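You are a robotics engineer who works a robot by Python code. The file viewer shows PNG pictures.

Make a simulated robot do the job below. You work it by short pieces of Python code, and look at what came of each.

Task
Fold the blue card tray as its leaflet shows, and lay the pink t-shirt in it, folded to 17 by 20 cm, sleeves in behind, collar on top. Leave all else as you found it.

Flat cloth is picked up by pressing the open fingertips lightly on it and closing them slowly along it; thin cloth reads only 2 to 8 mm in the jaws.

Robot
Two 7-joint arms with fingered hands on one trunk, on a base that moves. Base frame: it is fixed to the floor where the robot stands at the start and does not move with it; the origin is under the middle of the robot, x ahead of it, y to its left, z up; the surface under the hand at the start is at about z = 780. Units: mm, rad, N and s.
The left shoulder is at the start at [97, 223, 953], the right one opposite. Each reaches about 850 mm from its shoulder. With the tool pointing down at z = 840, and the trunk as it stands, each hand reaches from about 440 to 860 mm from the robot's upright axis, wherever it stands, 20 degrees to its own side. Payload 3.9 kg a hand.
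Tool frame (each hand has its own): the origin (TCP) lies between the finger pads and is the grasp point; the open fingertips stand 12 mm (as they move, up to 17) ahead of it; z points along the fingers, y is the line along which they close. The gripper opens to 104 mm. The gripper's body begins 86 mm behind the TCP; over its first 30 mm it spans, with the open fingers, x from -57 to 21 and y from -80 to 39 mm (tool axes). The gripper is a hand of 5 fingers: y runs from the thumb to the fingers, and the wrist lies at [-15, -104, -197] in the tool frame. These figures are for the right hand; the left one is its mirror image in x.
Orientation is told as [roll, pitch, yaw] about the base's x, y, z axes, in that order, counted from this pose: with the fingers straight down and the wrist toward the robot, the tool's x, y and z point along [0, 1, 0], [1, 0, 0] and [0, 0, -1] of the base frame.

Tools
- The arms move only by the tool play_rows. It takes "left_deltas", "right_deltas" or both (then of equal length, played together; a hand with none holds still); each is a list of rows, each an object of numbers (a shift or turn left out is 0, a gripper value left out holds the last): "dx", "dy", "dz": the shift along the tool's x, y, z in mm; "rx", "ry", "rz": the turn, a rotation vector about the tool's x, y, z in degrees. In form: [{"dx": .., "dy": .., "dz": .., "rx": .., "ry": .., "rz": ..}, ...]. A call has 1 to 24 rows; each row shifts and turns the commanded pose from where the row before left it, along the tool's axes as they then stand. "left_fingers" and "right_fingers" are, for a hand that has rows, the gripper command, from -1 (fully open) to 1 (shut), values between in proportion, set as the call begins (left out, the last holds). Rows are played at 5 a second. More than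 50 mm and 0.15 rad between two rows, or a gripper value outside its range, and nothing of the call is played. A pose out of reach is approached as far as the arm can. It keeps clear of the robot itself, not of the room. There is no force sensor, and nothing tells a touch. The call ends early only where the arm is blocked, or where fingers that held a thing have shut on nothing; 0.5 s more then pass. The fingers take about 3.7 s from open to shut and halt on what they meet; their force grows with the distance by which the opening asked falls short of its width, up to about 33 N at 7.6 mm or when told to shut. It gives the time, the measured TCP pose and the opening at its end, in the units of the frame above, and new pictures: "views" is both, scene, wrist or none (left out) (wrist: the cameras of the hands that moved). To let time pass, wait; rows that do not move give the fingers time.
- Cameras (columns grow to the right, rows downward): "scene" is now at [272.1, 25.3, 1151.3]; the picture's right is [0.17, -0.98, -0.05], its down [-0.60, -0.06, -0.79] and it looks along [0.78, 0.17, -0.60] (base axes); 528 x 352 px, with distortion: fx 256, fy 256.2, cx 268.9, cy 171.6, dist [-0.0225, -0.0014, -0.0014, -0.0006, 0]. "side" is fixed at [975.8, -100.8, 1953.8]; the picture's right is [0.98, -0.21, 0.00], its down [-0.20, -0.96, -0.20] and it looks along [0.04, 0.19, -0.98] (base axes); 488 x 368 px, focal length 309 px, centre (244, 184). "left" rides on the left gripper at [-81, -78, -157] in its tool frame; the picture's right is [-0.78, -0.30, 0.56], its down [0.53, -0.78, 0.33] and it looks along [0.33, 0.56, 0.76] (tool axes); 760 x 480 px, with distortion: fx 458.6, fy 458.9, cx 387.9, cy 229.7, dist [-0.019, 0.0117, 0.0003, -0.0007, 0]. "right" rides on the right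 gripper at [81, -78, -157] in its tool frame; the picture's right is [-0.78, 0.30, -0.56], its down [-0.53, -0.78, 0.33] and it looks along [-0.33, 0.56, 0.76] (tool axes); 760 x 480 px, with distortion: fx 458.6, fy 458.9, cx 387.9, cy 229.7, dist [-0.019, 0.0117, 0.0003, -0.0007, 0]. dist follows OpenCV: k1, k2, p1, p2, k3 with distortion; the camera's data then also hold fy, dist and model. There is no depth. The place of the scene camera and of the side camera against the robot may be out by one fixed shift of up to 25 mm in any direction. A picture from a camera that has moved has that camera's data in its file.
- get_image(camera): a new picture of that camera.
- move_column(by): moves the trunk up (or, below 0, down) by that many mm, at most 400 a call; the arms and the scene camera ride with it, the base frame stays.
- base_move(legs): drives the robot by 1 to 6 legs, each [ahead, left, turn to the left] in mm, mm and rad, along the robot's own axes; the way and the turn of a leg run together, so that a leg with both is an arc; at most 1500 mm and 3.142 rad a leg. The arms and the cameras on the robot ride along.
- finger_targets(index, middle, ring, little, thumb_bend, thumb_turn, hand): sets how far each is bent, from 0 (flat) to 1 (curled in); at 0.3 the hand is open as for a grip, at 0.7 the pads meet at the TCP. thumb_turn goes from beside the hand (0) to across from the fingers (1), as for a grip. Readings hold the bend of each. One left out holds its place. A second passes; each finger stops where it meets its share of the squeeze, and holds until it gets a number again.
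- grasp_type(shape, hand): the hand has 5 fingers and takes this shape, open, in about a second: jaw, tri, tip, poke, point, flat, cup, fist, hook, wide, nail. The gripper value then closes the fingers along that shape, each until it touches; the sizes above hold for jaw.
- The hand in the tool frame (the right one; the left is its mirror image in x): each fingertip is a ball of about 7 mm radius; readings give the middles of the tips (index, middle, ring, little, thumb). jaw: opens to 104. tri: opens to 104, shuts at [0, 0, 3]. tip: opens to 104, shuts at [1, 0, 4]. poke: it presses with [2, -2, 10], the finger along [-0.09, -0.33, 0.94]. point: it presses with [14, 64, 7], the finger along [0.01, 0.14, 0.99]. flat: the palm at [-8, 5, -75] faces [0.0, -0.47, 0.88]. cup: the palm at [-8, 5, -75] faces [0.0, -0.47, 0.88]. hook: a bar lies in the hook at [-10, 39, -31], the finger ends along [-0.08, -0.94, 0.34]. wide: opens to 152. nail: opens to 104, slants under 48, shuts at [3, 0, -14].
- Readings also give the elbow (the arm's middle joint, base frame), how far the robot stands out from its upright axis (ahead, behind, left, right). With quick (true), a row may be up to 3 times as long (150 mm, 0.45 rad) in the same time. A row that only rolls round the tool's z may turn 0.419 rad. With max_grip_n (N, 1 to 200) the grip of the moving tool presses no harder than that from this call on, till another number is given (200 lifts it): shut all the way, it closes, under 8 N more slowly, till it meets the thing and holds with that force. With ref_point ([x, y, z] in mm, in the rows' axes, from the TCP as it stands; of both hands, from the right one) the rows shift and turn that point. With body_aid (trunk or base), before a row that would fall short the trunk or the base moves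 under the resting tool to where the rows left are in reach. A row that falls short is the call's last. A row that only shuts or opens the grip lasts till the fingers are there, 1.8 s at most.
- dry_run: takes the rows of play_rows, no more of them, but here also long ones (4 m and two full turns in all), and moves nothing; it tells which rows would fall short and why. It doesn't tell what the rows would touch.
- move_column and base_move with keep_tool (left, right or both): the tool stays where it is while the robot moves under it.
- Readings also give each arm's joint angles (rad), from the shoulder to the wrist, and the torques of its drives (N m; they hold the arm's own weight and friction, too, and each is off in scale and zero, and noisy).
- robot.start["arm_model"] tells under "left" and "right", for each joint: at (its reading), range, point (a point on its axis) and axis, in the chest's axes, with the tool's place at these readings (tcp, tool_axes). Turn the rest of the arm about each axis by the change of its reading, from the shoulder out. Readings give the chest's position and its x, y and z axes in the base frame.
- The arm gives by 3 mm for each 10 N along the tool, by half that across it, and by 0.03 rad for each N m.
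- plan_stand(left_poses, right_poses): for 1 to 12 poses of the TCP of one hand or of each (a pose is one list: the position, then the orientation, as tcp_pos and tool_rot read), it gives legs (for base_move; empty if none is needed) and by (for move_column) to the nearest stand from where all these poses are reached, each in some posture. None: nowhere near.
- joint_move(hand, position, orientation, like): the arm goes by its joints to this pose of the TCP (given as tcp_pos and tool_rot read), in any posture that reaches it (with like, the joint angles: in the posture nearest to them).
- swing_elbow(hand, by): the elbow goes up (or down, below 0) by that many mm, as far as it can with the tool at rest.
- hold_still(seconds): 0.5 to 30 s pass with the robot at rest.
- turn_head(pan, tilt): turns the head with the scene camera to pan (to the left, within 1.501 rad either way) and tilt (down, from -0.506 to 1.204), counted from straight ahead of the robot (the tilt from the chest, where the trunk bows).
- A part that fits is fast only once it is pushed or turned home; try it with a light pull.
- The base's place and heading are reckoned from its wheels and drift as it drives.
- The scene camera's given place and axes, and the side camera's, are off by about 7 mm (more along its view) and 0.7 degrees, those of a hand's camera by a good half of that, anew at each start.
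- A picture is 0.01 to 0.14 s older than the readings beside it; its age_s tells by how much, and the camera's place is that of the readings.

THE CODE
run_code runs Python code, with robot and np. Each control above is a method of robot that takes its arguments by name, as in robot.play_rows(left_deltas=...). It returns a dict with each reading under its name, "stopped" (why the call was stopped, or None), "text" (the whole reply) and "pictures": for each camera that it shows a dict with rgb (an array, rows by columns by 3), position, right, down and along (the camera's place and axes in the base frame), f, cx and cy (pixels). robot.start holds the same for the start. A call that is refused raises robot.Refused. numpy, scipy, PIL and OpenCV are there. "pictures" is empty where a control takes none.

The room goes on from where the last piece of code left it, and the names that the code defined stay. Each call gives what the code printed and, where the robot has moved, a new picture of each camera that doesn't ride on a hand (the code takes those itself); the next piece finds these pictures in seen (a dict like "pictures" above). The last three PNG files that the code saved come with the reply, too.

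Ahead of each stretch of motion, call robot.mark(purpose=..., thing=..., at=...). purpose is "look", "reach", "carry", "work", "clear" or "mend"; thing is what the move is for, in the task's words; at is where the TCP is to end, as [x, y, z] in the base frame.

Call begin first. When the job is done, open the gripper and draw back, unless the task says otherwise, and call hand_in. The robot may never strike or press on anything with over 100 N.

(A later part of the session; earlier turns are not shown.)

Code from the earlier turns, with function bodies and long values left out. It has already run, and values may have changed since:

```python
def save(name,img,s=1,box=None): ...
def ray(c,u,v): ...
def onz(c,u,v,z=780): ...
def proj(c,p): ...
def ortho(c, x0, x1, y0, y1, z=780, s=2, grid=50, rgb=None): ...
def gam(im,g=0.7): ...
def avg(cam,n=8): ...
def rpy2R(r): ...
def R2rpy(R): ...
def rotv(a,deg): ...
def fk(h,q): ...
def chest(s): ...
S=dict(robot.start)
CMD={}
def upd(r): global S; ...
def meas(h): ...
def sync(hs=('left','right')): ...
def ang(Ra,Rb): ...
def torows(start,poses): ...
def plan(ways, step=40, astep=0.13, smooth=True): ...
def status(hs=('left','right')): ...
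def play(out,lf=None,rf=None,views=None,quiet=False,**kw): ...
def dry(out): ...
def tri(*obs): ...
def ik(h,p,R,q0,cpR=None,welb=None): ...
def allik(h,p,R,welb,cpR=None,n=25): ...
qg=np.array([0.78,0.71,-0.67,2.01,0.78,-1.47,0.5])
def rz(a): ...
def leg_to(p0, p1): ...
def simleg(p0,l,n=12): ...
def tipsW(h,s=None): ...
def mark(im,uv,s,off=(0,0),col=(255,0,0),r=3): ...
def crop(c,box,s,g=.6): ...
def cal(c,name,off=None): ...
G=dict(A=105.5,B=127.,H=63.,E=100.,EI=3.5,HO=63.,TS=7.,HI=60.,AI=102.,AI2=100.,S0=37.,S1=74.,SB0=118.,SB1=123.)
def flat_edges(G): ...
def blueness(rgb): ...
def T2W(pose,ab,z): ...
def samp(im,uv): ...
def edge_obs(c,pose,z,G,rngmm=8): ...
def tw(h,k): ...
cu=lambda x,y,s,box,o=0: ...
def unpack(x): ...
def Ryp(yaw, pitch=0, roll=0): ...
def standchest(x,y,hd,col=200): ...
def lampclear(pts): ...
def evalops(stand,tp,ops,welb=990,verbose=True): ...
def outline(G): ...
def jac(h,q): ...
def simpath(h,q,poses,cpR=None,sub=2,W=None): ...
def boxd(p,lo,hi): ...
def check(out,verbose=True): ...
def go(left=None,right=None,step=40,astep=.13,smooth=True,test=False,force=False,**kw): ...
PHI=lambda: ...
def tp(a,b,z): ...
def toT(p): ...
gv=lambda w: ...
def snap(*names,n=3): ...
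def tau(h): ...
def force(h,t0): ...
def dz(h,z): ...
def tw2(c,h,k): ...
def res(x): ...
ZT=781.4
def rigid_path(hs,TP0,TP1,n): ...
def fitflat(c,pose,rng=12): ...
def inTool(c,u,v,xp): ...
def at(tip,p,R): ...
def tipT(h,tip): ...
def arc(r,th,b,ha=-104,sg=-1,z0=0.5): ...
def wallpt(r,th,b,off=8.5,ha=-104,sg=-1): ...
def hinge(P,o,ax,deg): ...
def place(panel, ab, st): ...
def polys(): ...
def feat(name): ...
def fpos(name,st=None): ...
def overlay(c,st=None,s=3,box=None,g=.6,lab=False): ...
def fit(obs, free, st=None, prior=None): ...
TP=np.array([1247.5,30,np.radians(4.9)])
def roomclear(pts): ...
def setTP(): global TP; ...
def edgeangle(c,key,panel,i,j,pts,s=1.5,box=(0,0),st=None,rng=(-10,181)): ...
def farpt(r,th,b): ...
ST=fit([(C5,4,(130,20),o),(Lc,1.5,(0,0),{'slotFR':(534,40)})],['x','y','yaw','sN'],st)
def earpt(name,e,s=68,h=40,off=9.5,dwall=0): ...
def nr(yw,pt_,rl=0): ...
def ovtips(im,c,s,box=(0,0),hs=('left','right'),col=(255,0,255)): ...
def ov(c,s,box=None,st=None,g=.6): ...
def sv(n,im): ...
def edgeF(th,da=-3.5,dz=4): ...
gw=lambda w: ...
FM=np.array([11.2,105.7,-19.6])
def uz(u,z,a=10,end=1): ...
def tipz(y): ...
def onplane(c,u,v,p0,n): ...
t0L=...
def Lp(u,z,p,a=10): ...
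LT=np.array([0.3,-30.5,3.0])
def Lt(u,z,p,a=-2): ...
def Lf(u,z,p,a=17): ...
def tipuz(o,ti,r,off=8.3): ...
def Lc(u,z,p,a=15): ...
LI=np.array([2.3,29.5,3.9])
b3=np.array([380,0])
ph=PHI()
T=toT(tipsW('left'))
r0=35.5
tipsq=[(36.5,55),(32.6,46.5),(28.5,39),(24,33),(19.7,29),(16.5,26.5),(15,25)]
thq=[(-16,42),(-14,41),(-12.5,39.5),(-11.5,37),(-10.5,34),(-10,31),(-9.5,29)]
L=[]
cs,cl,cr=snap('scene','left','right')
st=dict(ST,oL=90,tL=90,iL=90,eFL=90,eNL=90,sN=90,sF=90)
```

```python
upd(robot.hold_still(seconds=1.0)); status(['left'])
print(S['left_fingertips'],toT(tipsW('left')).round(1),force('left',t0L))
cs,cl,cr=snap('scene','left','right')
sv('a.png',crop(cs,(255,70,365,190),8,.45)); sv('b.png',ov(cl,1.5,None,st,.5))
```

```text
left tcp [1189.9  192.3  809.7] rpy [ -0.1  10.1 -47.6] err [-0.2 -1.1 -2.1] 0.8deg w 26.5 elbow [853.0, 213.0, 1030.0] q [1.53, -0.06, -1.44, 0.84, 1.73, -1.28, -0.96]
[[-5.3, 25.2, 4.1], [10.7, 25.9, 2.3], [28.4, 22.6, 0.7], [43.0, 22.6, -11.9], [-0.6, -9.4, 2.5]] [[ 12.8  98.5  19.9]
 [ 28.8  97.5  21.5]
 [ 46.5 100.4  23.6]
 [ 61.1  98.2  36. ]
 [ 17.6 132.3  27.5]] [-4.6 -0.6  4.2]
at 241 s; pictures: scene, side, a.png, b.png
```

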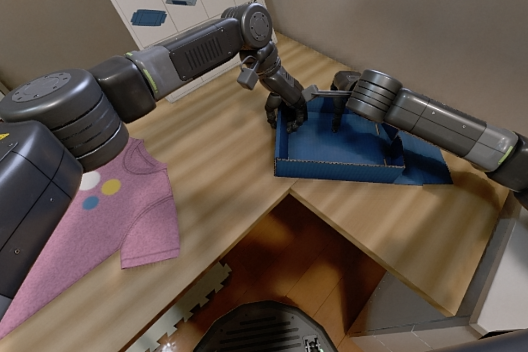

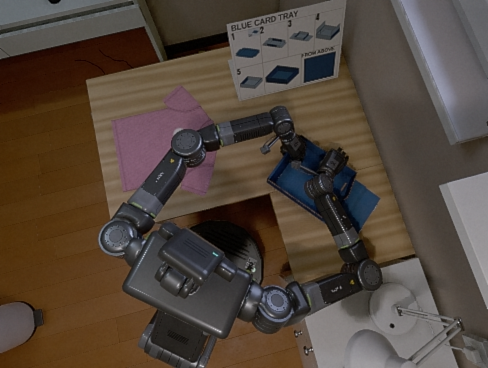

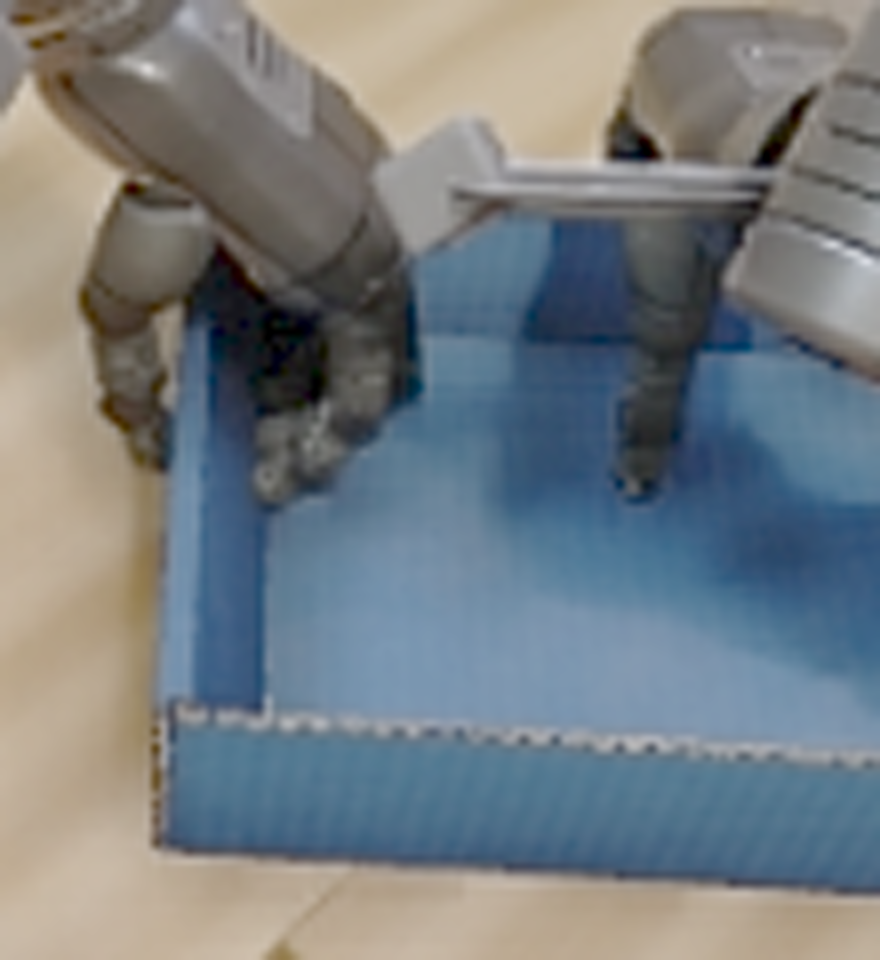

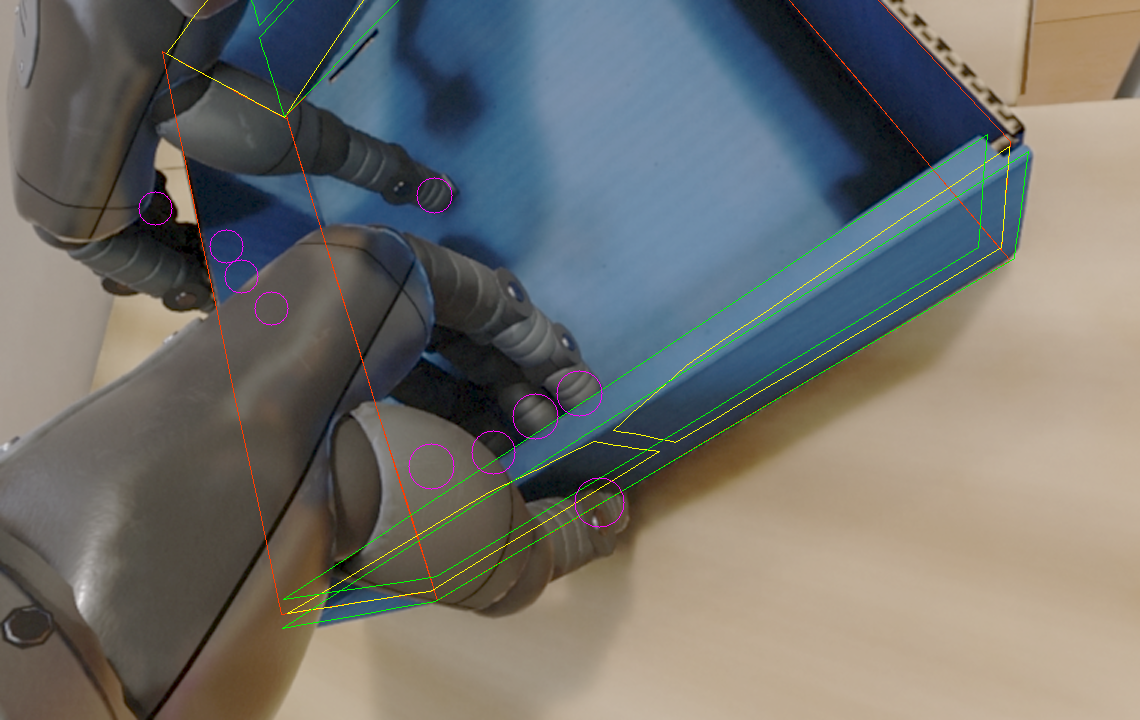

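```python
p0,R0c=CMD['left']; tt=np.array(S['left_fingertips'][4]); pt=p0+R0c@tt
go(left=[at(tt,pt+[0,0,.5],Ryp(ph-90,-3)),at(tt,pt+[0,0,1],Ryp(ph-90,3))],astep=.06,lf=1)
print(S['left_fingertips'],toT(tipsW('left')).round(1),force('left',t0L))
cs,cl,cr=snap('scene','left','right')
sv('a.png',crop(cs,(255,70,365,190),8,.45)); sv('b.png',ov(cl,1.5,None,st,.5))
```

```text
check left 4 rows; least clearance desk 147 | limit j2 0.38 | err 0 | elbow z 1006..1024 end [ 826.  228. 1006.]
left tcp [1189.9  193.6  811.1] rpy [  0.   -2.1 -47.7] err [ 0.1 -0.1 -3.7] 0.9deg w 23.8 elbow [826.0, 228.0, 1005.0] q [1.45, 0.04, -1.33, 0.9, 1.81, -1.22, -1.06]
[[-5.9, 23.4, 3.8], [11.7, 23.4, 3.1], [29.0, 22.2, 0.4], [43.1, 22.1, -12.5], [-0.9, -8.6, 1.3]] [[ 13.1 100.1  26.8]
 [ 30.7 100.   27.5]
 [ 48.  101.3  30.1]
 [ 62.1 101.8  43. ]
 [ 18.2 132.1  28.1]] [-5.9  1.  -1.2]
at 243 s; pictures: scene, side, a.png, b.png
```

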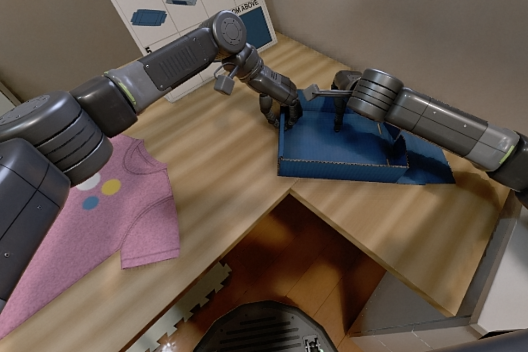

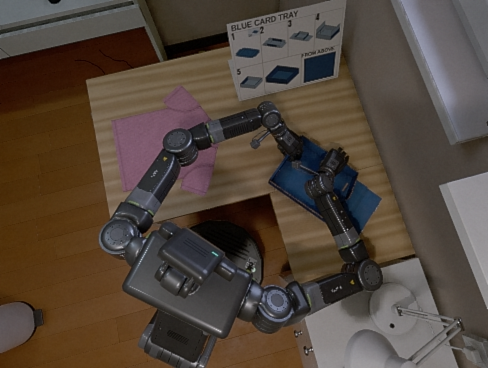

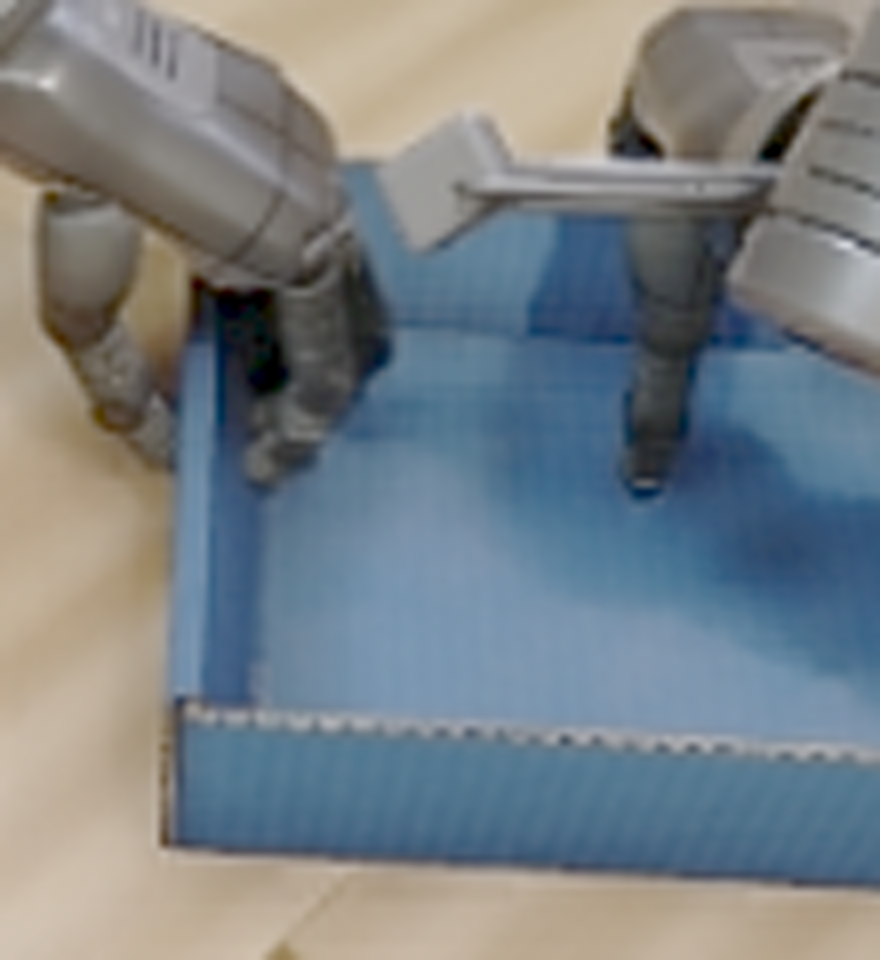

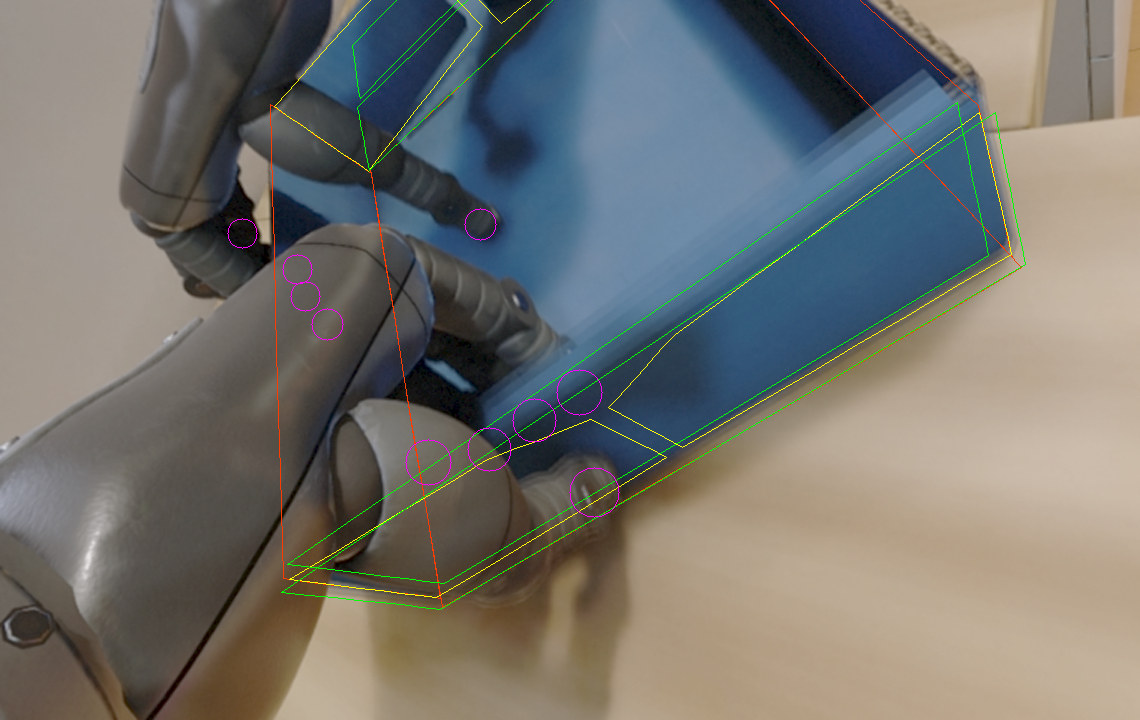

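```python
cs,cl,cr=snap('scene','left','right')
sv('a.png',crop(cs,(255,70,365,190),8,.45)); sv('b.png',ov(cl,1.5,None,st,.5)); sv('c.png',crop(cr,(0,0,760,480),1.5,.45))
```

```text
at 243 s; pictures: a.png, b.png, c.png
```

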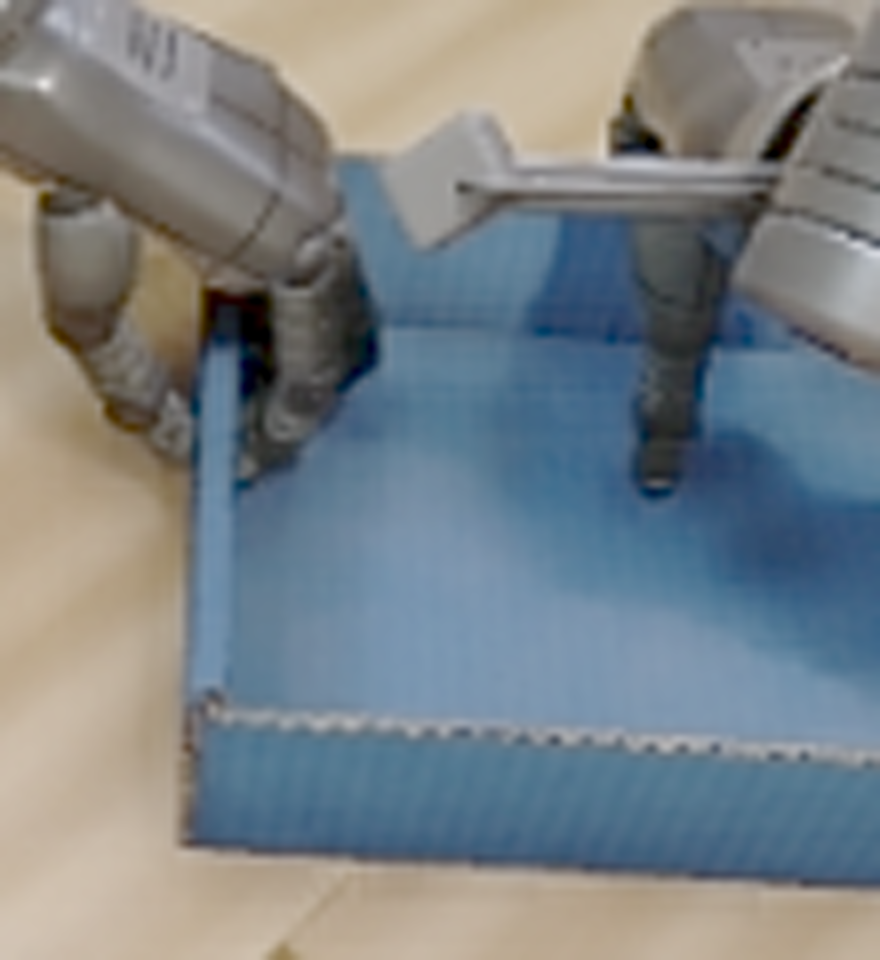

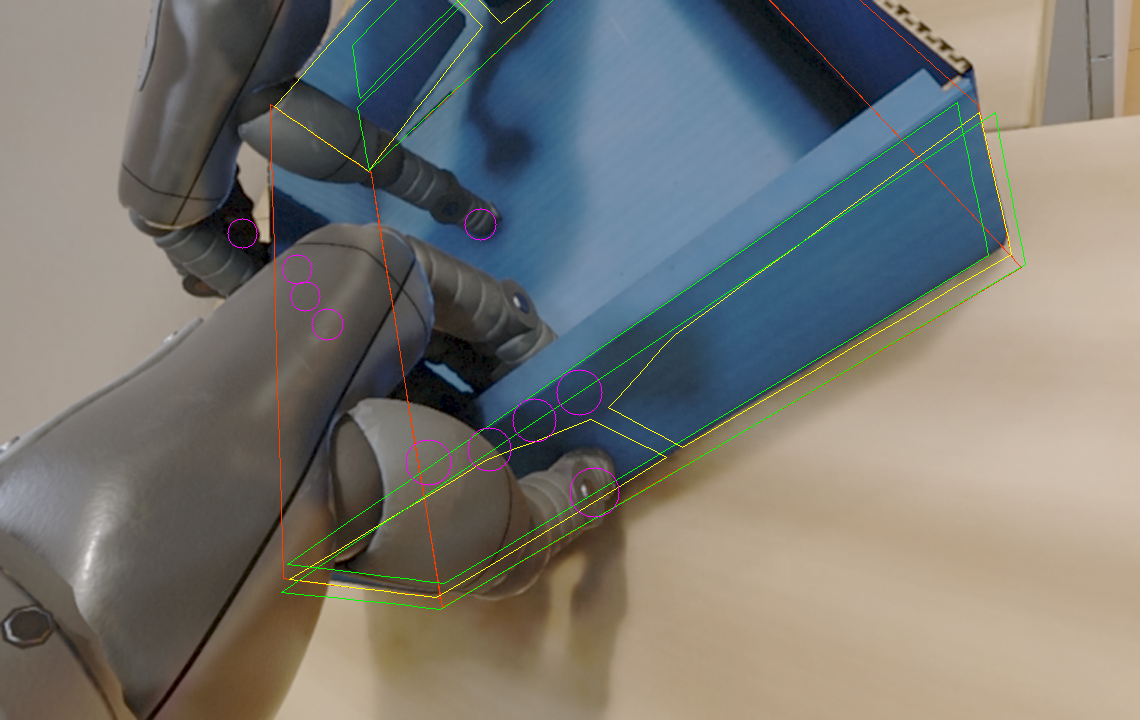

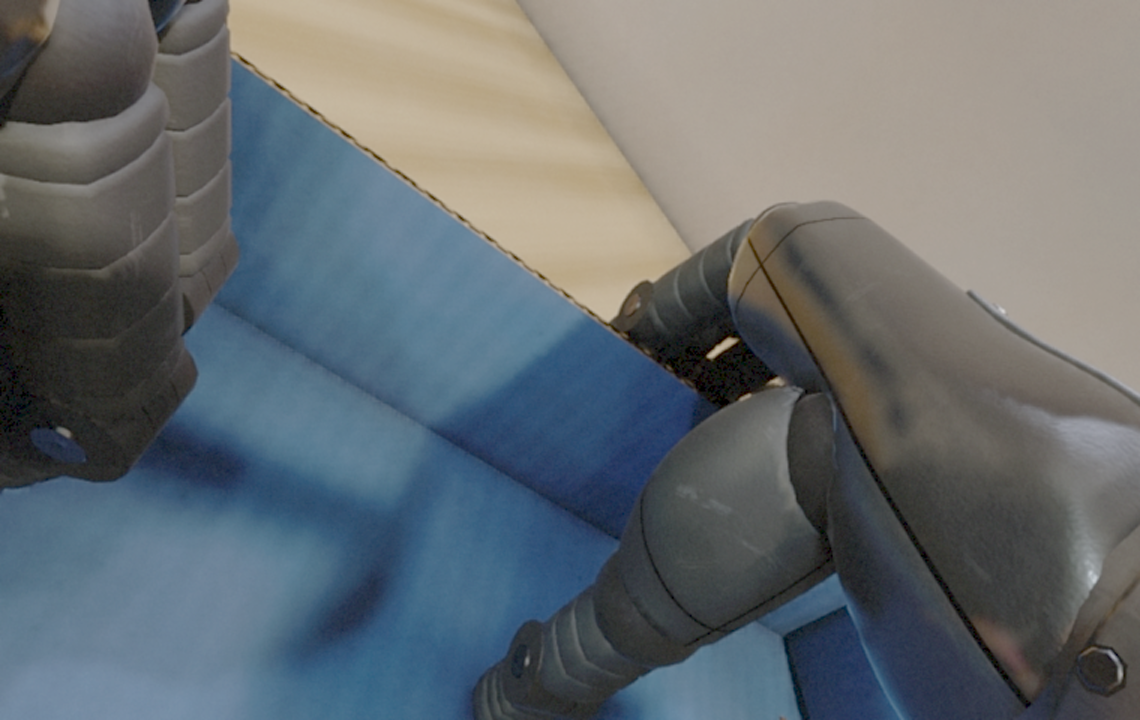

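```python
robot.mark(purpose='work',thing='blue card tray: press the left tabs home',at=[float(v) for v in CMD['left'][0]-[0,0,11]])
p0=CMD['left'][0]; c0=p0+CMD['left'][1]@np.array([0,2,3.])
go(left=[at(np.array([0,2,3.]),c0-[0,0,5],Ryp(ph-90,-2)),at(np.array([0,2,3.]),c0-[0,0,10],Ryp(ph-90,-8))],astep=.06,step=3,lf=1)
print(S['left_fingertips'],toT(tipsW('left')).round(1),force('left',t0L))
cs,cl,cr=snap('scene','left','right')
sv('a.png',crop(cs,(255,70,365,190),8,.45)); sv('b.png',crop(cl,(0,0,760,480),1.5,.5))
```

```text
check left 4 rows; least clearance desk 150 | limit j2 0.36 | err 0 | elbow z 1009..1023 end [ 850.  214. 1023.]
left tcp [1191.1  192.7  809.1] rpy [  0.4   8.3 -47.7] err [ 0.9 -0.5  4. ] 0.6deg w 15.8 elbow [850.0, 214.0, 1024.0] q [1.51, -0.05, -1.41, 0.85, 1.72, -1.27, -0.98]
[[-7.2, 16.1, 2.1], [11.1, 16.1, 1.6], [27.2, 15.0, -1.0], [42.6, 17.4, -11.7], [-0.5, -2.8, 1.6]] [[ 12.1 106.5  23.2]
 [ 30.4 106.4  23.9]
 [ 46.5 107.   26.7]
 [ 61.8 103.   37.1]
 [ 18.8 125.1  26.5]] [-8.5 -0.1 11.3]
at 245 s; pictures: scene, side, a.png, b.png
```

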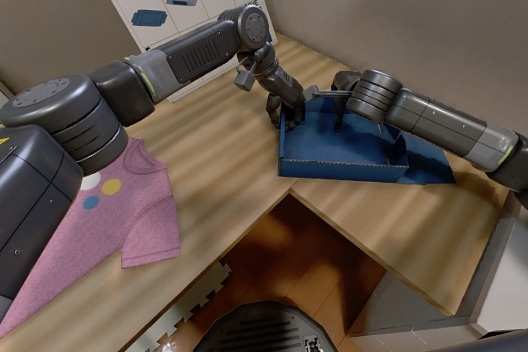

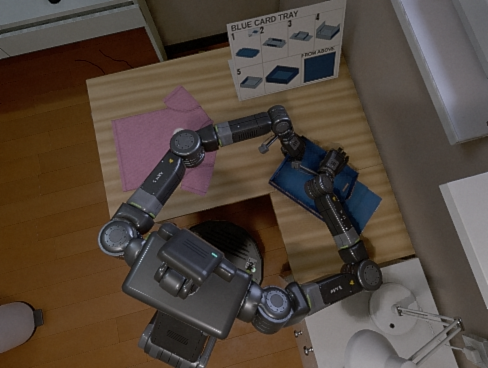

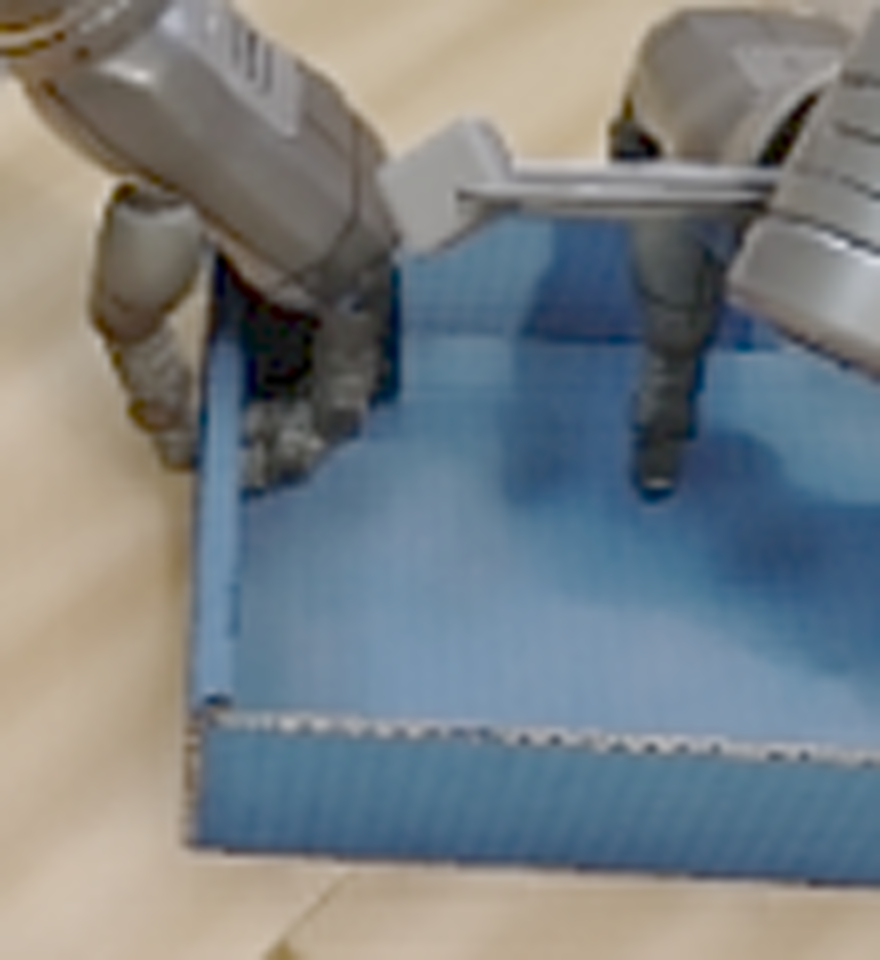

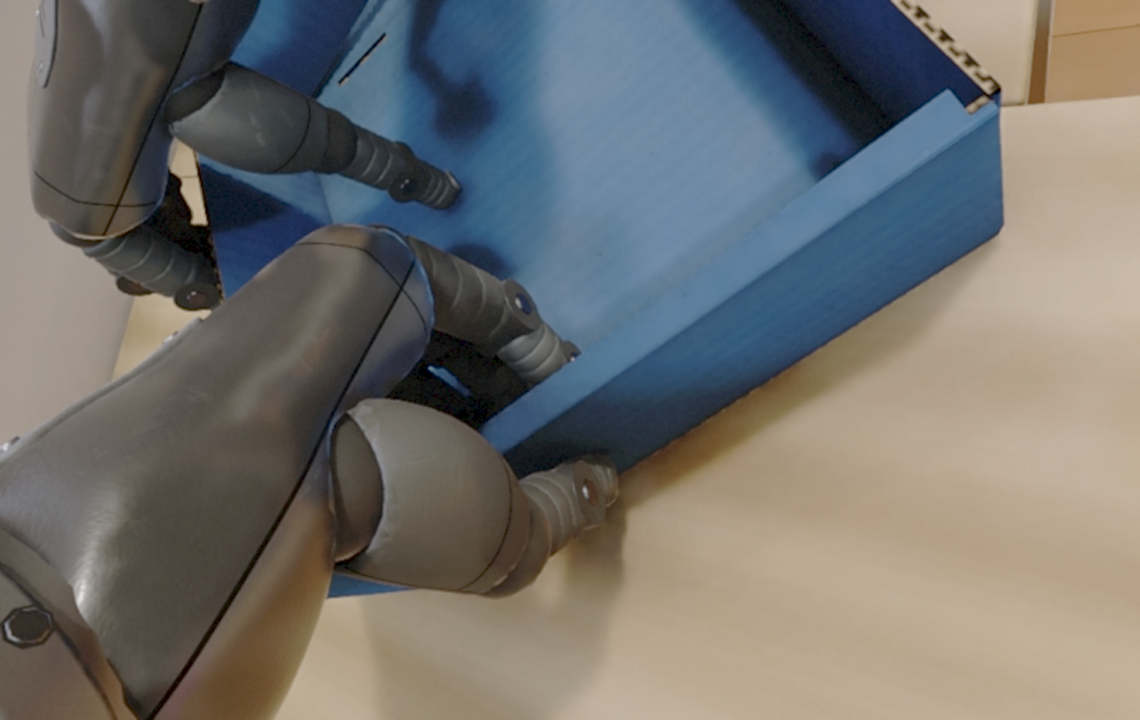

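```python
st=fit([(cs,8,np.array([255,70]),{'b1':(188,848),'sN1':(208,718)}),(cl,1.5,np.array([0,0]),{'oL3':(1003,230),'sN1':(1000,91),'slotNR':(362,59)})],['x','y','yaw'],st=dict(ST,oL=90,tL=90,iL=90,eFL=90,eNL=90,sN=89,sF=89),prior={'yaw':(42.7,.7)})
ST.update(st); setTP(); ph=PHI()
def wallclear(pts):
    return min(1560-pts[3][0]-72,1560-pts[5][0]-55)
def evalR(x,y,f,cpR=None,verbose=False):
    T=(x,y,np.radians(f)); res=[]; q=qg.copy()
    P=lambda u,z,a=10: T2W(T,[a,-(G['B']-u)],ZT+z)[0]
    FMr=FM*[-1,1,1]
    ops=[('right',)+at(FMr,P(-143,5),Ryp(f+90,0)),('right',)+at(FMr,P(-122,24),Ryp(f+90,14)),('right',)+at(FMr,P(1,82),Ryp(f+90,14)),('right',)+at(LI,P(-18,78),Ryp(f+90,33)),('right',)+at(LI,P(19,108),Ryp(f+90,32)),('right',P(3,28),Ryp(f+90,-10)),
         ('left',T2W(T,[2,50],ZT-14)[0],Ryp(f-32)),('left',T2W(T,[19,123],ZT+28)[0],Ryp(f-90,-8))]
    for h,p,R in ops:
        q,e,pts=ik(h,p,R,qg if h=='left' else np.array([1.3,.4,-1.1,1.2,1.9,-1.5,-1.3]),cpR,985); c=roomclear(pts); c['wall']=wallclear(pts); k=min(c,key=c.get)
        res.append((e,q[3],q[5],c[k]))
        if verbose: print('  ',h,'err %.0f'%e,q.round(2).tolist(),pts[3].round(),pts[5].round(),k,round(c[k]))
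    r=np.array(res); return r[:,0].max(),r[:,1].min(),r[:,1].max(),r[:,2].min(),r[:,3].min()
for f in (25,35,45,55):
    for x,y in ((1170,200),(1210,200),(1250,200),(1170,250),(1210,250),(1250,250),(1210,150)):
        print(f,x,y,np.round(evalR(x,y,f),2).tolist())
```

```text
{'x': 1259.9, 'y': 141.4, 'yaw': 63.4} rms px 13.11
25 1170 200 [8.89, 0.14, 1.96, -1.64, 24.62]
25 1210 200 [29.85, 0.13, 1.82, -1.49, 11.96]
25 1250 200 [51.63, 0.13, 1.66, -1.4, -3.37]
25 1170 250 [32.53, 0.13, 1.87, -1.53, 40.18]
25 1210 250 [52.57, 0.13, 1.73, -1.43, 24.76]
25 1250 250 [73.6, 0.13, 1.57, -1.34, 13.17]
25 1210 150 [8.76, 0.14, 1.88, -1.59, -4.59]
35 1170 200 [0.01, 0.63, 1.7, -1.69, 13.92]
35 1210 200 [7.0, 0.14, 1.53, -1.56, -0.54]
35 1250 200 [28.38, 0.13, 1.36, -1.44, -40.54]
35 1170 250 [10.56, 0.14, 1.59, -1.58, 29.84]
35 1210 250 [30.12, 0.13, 1.42, -1.45, -0.54]
35 1250 250 [50.67, 0.13, 1.22, -1.42, -40.54]
35 1210 150 [0.0, 0.64, 1.67, -1.64, -12.9]
45 1170 200 [0.0, 0.96, 1.52, -1.49, -25.16]
45 1210 200 [0.0, 0.68, 1.34, -1.59, -65.16]
45 1250 200 [8.71, 0.13, 1.16, -1.79, -93.97]
45 1170 250 [0.01, 0.61, 1.37, -1.65, -25.16]
45 1210 250 [6.55, 0.14, 1.18, -1.61, -65.16]
45 1250 250 [26.74, 0.13, 0.96, -1.69, -83.93]
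45 1210 150 [0.0, 0.8, 1.51, -1.61, -65.16]
55 1170 200 [5.05, 0.13, 1.59, -1.81, -72.69]
55 1210 200 [30.79, 0.13, 1.42, -1.75, -81.29]
55 1250 200 [56.59, 0.13, 1.22, -1.93, -86.84]
55 1170 250 [18.0, 0.13, 1.45, -1.73, -57.15]
55 1210 250 [42.84, 0.13, 1.28, -1.84, -65.86]
55 1250 250 [67.92, 0.13, 1.07, -1.76, -72.98]
55 1210 150 [20.95, 0.13, 1.53, -1.84, -94.91]
at 245 s; pictures: none, as the robot has not moved
```

```python
st=fit([(cs,8,np.array([255,70]),{'b1':(188,848),'sN1':(208,718)}),(cl,1.5,np.array([0,0]),{'oL3':(1003,230),'sN1':(1000,91),'slotFR':(362,59)})],['x','y','yaw'],st=dict(ST,x=1264,y=84,yaw=42.7),prior={'yaw':(42.7,.7)})
ST.update(st); setTP(); ph=PHI()
for f in (25,32,39,46):
    for x,y in ((1090,150),(1130,150),(1170,150),(1090,200),(1130,200),(1130,240)):
        c=T2W((x,y,np.radians(f)),[[-104,127],[104,127],[-104,-127],[-102,-258],[102,-258]],0)[:,:2].round()
        print(f,x,y,np.round(evalR(x,y,f),2).tolist(),c.astype(int).tolist())
sv('a.png',ov(cs,4,(220,30,480,200)))
```

```text
{'x': 1263.2, 'y': 84.3, 'yaw': 43.0} rms px 1.23
25 1090 150 [0.0, 1.14, 2.3, -1.59, 4.59] [[942, 221], [1131, 309], [1049, -9], [1107, -127], [1291, -41]]
25 1130 150 [0.0, 0.93, 2.17, -1.64, 9.01] [[982, 221], [1171, 309], [1089, -9], [1147, -127], [1331, -41]]
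25 1170 150 [0.01, 0.62, 2.03, -1.74, 16.37] [[1022, 221], [1211, 309], [1129, -9], [1187, -127], [1371, -41]]
25 1090 200 [0.1, 0.88, 2.22, -1.71, 32.05] [[942, 271], [1131, 359], [1049, 41], [1107, -77], [1291, 9]]
25 1130 200 [0.11, 0.58, 2.1, -1.81, 26.36] [[982, 271], [1171, 359], [1089, 41], [1147, -77], [1331, 9]]
25 1130 240 [8.36, 0.14, 2.02, -1.68, 8.58] [[982, 311], [1171, 399], [1089, 81], [1147, -37], [1331, 49]]
32 1090 150 [0.1, 1.28, 2.14, -1.51, 21.81] [[935, 203], [1111, 313], [1069, -13], [1140, -123], [1313, -15]]
32 1130 150 [0.13, 1.1, 2.01, -1.54, 16.83] [[975, 203], [1151, 313], [1109, -13], [1180, -123], [1353, -15]]
32 1170 150 [0.15, 0.86, 1.86, -1.59, 1.03] [[1015, 203], [1191, 313], [1149, -13], [1220, -123], [1393, -15]]
32 1090 200 [0.14, 1.05, 2.06, -1.6, 9.64] [[935, 253], [1111, 363], [1069, 37], [1140, -73], [1313, 35]]
32 1130 200 [0.0, 0.83, 1.93, -1.65, 33.7] [[975, 253], [1151, 363], [1109, 37], [1180, -73], [1353, 35]]
32 1130 240 [0.06, 0.48, 1.84, -1.81, 35.99] [[975, 293], [1151, 403], [1109, 77], [1180, -33], [1353, 75]]
39 1090 150 [0.14, 1.41, 1.98, -1.43, 10.81] [[929, 183], [1091, 314], [1089, -14], [1173, -115], [1332, 14]]
39 1130 150 [0.0, 1.25, 1.86, -1.45, 9.87] [[969, 183], [1131, 314], [1129, -14], [1213, -115], [1372, 14]]
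39 1170 150 [0.0, 1.05, 1.74, -1.48, -2.91] [[1009, 183], [1171, 314], [1169, -14], [1253, -115], [1412, 14]]
39 1090 200 [0.0, 1.2, 1.88, -1.51, 33.07] [[929, 233], [1091, 364], [1089, 36], [1173, -65], [1332, 64]]
39 1130 200 [0.0, 1.02, 1.74, -1.54, 21.29] [[969, 233], [1131, 364], [1129, 36], [1213, -65], [1372, 64]]
39 1130 240 [0.0, 0.77, 1.65, -1.65, 35.46] [[969, 273], [1131, 404], [1129, 76], [1213, -25], [1372, 104]]
46 1090 150 [0.0, 1.49, 1.93, -1.37, 18.85] [[926, 163], [1071, 313], [1109, -13], [1205, -103], [1346, 44]]
46 1130 150 [0.0, 1.29, 1.79, -1.44, 8.95] [[966, 163], [1111, 313], [1149, -13], [1245, -103], [1386, 44]]
46 1170 150 [0.0, 1.05, 1.64, -1.52, -31.05] [[1006, 163], [1151, 313], [1189, -13], [1285, -103], [1426, 44]]
46 1090 200 [0.0, 1.34, 1.81, -1.43, 35.96] [[926, 213], [1071, 363], [1109, 37], [1205, -53], [1346, 94]]
46 1130 200 [0.0, 1.18, 1.67, -1.44, 8.95] [[966, 213], [1111, 363], [1149, 37], [1245, -53], [1386, 94]]
46 1130 240 [0.0, 0.97, 1.56, -1.52, 8.95] [[966, 253], [1111, 403], [1149, 77], [1245, -13], [1386, 134]]
at 245 s; pictures: a.png
```

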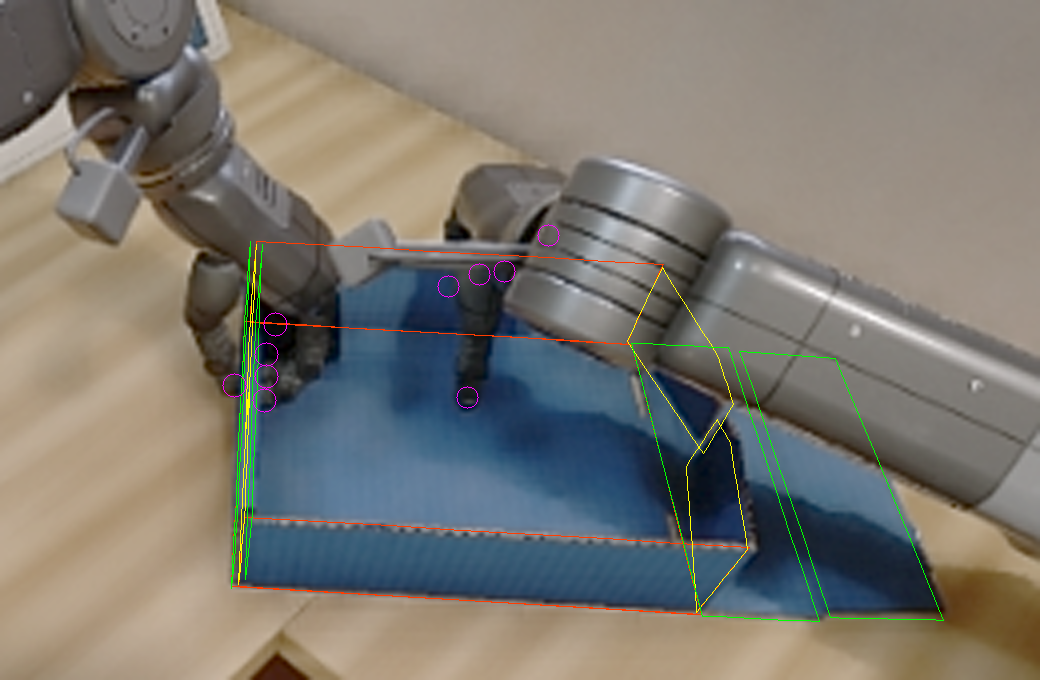

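```python
pL,RL_=meas('left'); pL=pL+[0,0,.5]; RL_=Ryp(ph-90,-8)
TP0=TP.copy(); TP1=np.array([1132,205,np.radians(36)])
def carry(t,roll=0,lift=0):
    T=TP0+(TP1-TP0)*t; q=pL.copy(); q[:2]=T[:2]+rz(T[2]-TP0[2])@(pL[:2]-TP0[:2]); R=rotv([0,0,1],np.degrees(T[2]-TP0[2]))@RL_
    o=T2W(T,[-104,0],ZT)[0]; ax=np.array([-np.sin(T[2]),np.cos(T[2]),0]); Q=rotv(ax,-roll)
    return (o+Q@(q-o)+[0,0,lift],Q@R)
FMr=FM*[-1,1,1]
PR=lambda u,z,a: T2W(TP1,[a,-(G['B']-u)],ZT+z)[0]
pR,RR=meas('right')
L=[(CMD['left'][0]-[0,0,3],None),(pL,RL_),carry(.25,0,1),carry(.7,3,1),carry(1,13,0)]
Rr=[(pR+[0,0,8],RR),(tp(88,-32,88),Ryp(ph+8,14)),(tp(70,-85,100),Ryp(ph+35,8)),(tp(25,-165,85),Ryp(ph+65,2)),at(FMr,PR(-150,48,22),Ryp(36+90,0))]
print(toT(pR),toT(Rr[-1][0]),L[-1][0],L[-1][0][2]-ZT)
r=go(left=L,right=Rr,step=[4,30,30,30,25],test=True)
```

```text
[[ 99.8 -10.2  27.6]] [[ -49.7 -203.    28.4]] [1066.   315.8  837.1] 55.65812594002807
 check left 21 rows; least clearance leaflet 155 | limit j2 0.35 | err 0 | elbow z 1021..1024 end [ 701.  285. 1024.]
 check right 21 rows; least clearance pole 15 | limit j4 0.58 | err 0 | elbow z 945..1054 end [1295. -436. 1054.]
dry: every row is in reach
left fingertips at the last pose, as now bent (base frame): [[1070.0, 299.0, 831.0], [1084.0, 309.0, 836.0], [1096.0, 319.0, 842.0], [1108.0, 323.0, 855.0], [1063.0, 317.0, 836.0]]
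right fingertips at the last pose, as now bent (base frame): [[1351.0, -89.0, 812.0], [1361.0, -71.0, 815.0], [1374.0, -61.0, 819.0], [1383.0, -32.0, 832.0], [1406.0, -148.0, 819.0]]
at 245 s; pictures: scene, side
```

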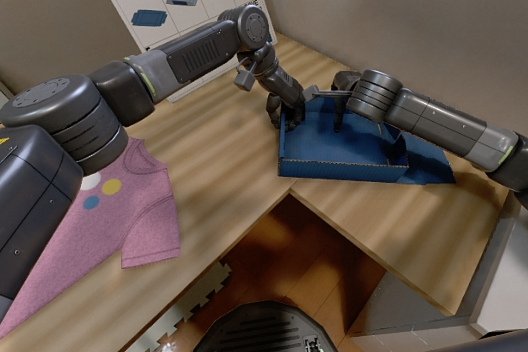

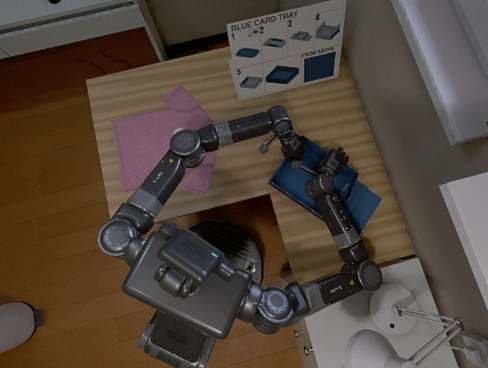

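```python
o=simpath('right',S['right_joint angles'],plan({'right':Rr},[4,30,30,30,25])['right'])
print([(x[1][3].round().astype(int).tolist(),int(roomclear(x[1])['lamp'])) for x in o[::2]])
L1=[L[0],L[1],carry(.3,0,1),carry(.85,2,1)]
robot.mark(purpose='carry',thing='blue card tray: slide it left to free its right end',at=[float(v) for v in L[-1][0]])
go(left=L1,right=Rr[:4],step=[4,30,30,30],lf=1,rf=-1)
upd(robot.grasp_type(shape='flat',hand='right'))
cs,cr=snap('scene','right')
sv('a.png',crop(cs,(130,20,450,270),3.5)); sv('b.png',crop(cr,(0,0,760,480),1.5))
```

```text
[([1301, -267, 945], 91), ([1302, -267, 948], 90), ([1304, -267, 953], 88), ([1318, -300, 989], 66), ([1320, -336, 1012], 48), ([1319, -359, 1027], 36), ([1315, -377, 1035], 29), ([1312, -389, 1039], 26), ([1308, -402, 1042], 24), ([1302, -420, 1048], 20), ([1295, -436, 1054], 17)]
 check left 16 rows; least clearance leaflet 137 | limit j2 0.35 | err 0 | elbow z 1021..1024 end [ 765.  265. 1023.]
 check right 16 rows; least clearance lamp 26 | limit j4 0.58 | err 0 | elbow z 945..1040 end [1311. -393. 1040.]
left tcp [1090.4  301.2  814. ] rpy [  1.8   8.4 -52.7] err [-0.  -0.4 -1. ] 0.5deg w 14.2 elbow [762.0, 269.0, 1023.0] q [1.5, 0.27, -1.36, 0.99, 1.78, -1.39, -1.23]
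right tcp [1397.   -19.4  873.7] rpy [  0.8  -1.5 107.8] err [ 2.9 -0.2  7.3] 1.0deg w 104.0 elbow [1310.0, -389.0, 1040.0] q [1.15, 1.31, -0.93, 1.57, 1.89, -1.18, -0.77]
at 250 s; pictures: scene, side, a.png, b.png
```

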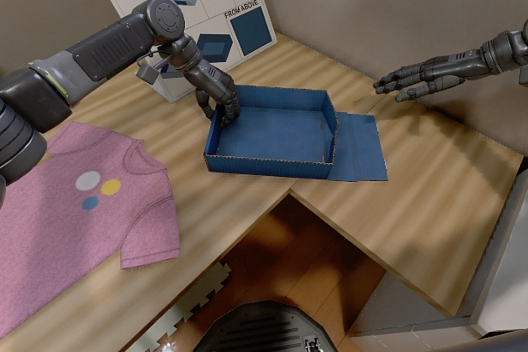

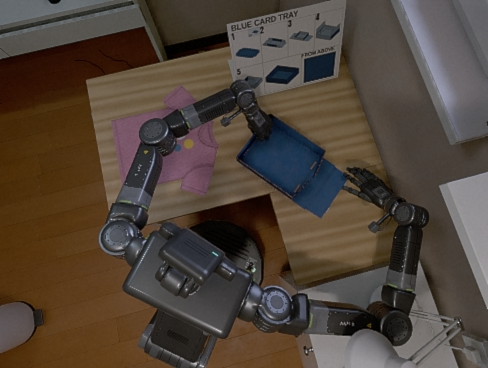

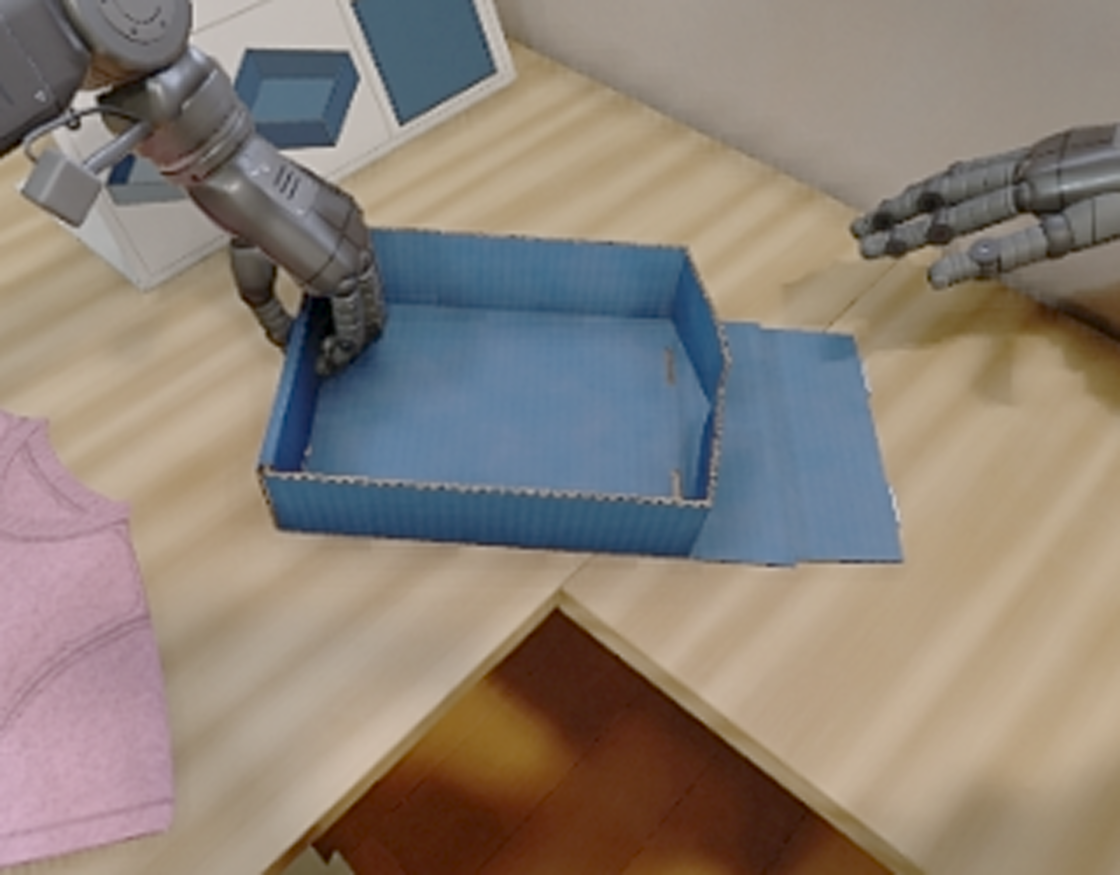

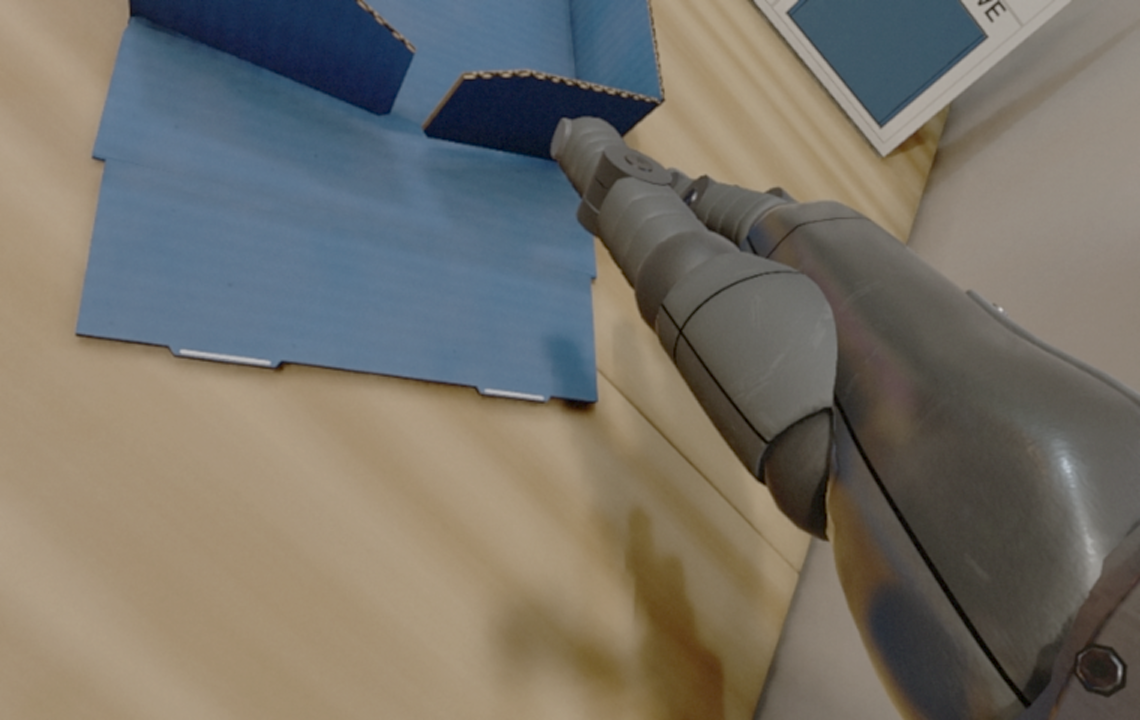

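```python
sync(['right'])
st=fit([(cs,3.5,np.array([130,20]),{'b1':(276,531),'sN1':(262,468),'sN2':(712,504),'sF2':(686,248),'slotFR':(670,367),'iR1':(854,336),'iR2':(902,561)}),
 (cr,1.5,np.array([0,0]),{'iR2':(77,334),'iR1':(597,403),'oR2':(93,157),'oR1':(596,277),'sF2':(662,102)})],['x','y','yaw','tb','sN','sF','tR'],st=dict(ST,x=1150,y=187,yaw=38,oR=0))
print(fpos('iR1',st)[2]-ZT,fpos('iR2',st)[2]-ZT, TP0+(TP1-TP0)*.85, np.degrees((TP0+(TP1-TP0)*.85)[2]))
upd(robot.swing_elbow(hand='right',by=-55)); sync(['right']); status()
```

```text
{'x': 1166.1, 'y': 192.7, 'yaw': 42.9, 'tb': 0.4, 'sN': 84.5, 'sF': 85.8, 'tR': 1.0} rms px 1.15
2.017567676297176 3.3966175067727136 [1151.7  186.9    0.6] 37.05627025628681
left tcp [1090.3  301.5  814. ] rpy [  1.8   8.5 -52.6] err [-0.1 -0.1 -1. ] 0.6deg w 13.8 elbow [762.0, 269.0, 1023.0] q [1.5, 0.27, -1.36, 0.99, 1.78, -1.39, -1.23]
right tcp [1397.3  -19.2  874.4] rpy [  0.8  -1.6 107.7] err [0. 0. 0.] 0.0deg w 0.0 elbow [1303.0, -374.0, 988.0] q [0.81, 1.16, -0.41, 1.57, 1.7, -1.37, -0.73]
at 251 s; pictures: scene, side
```

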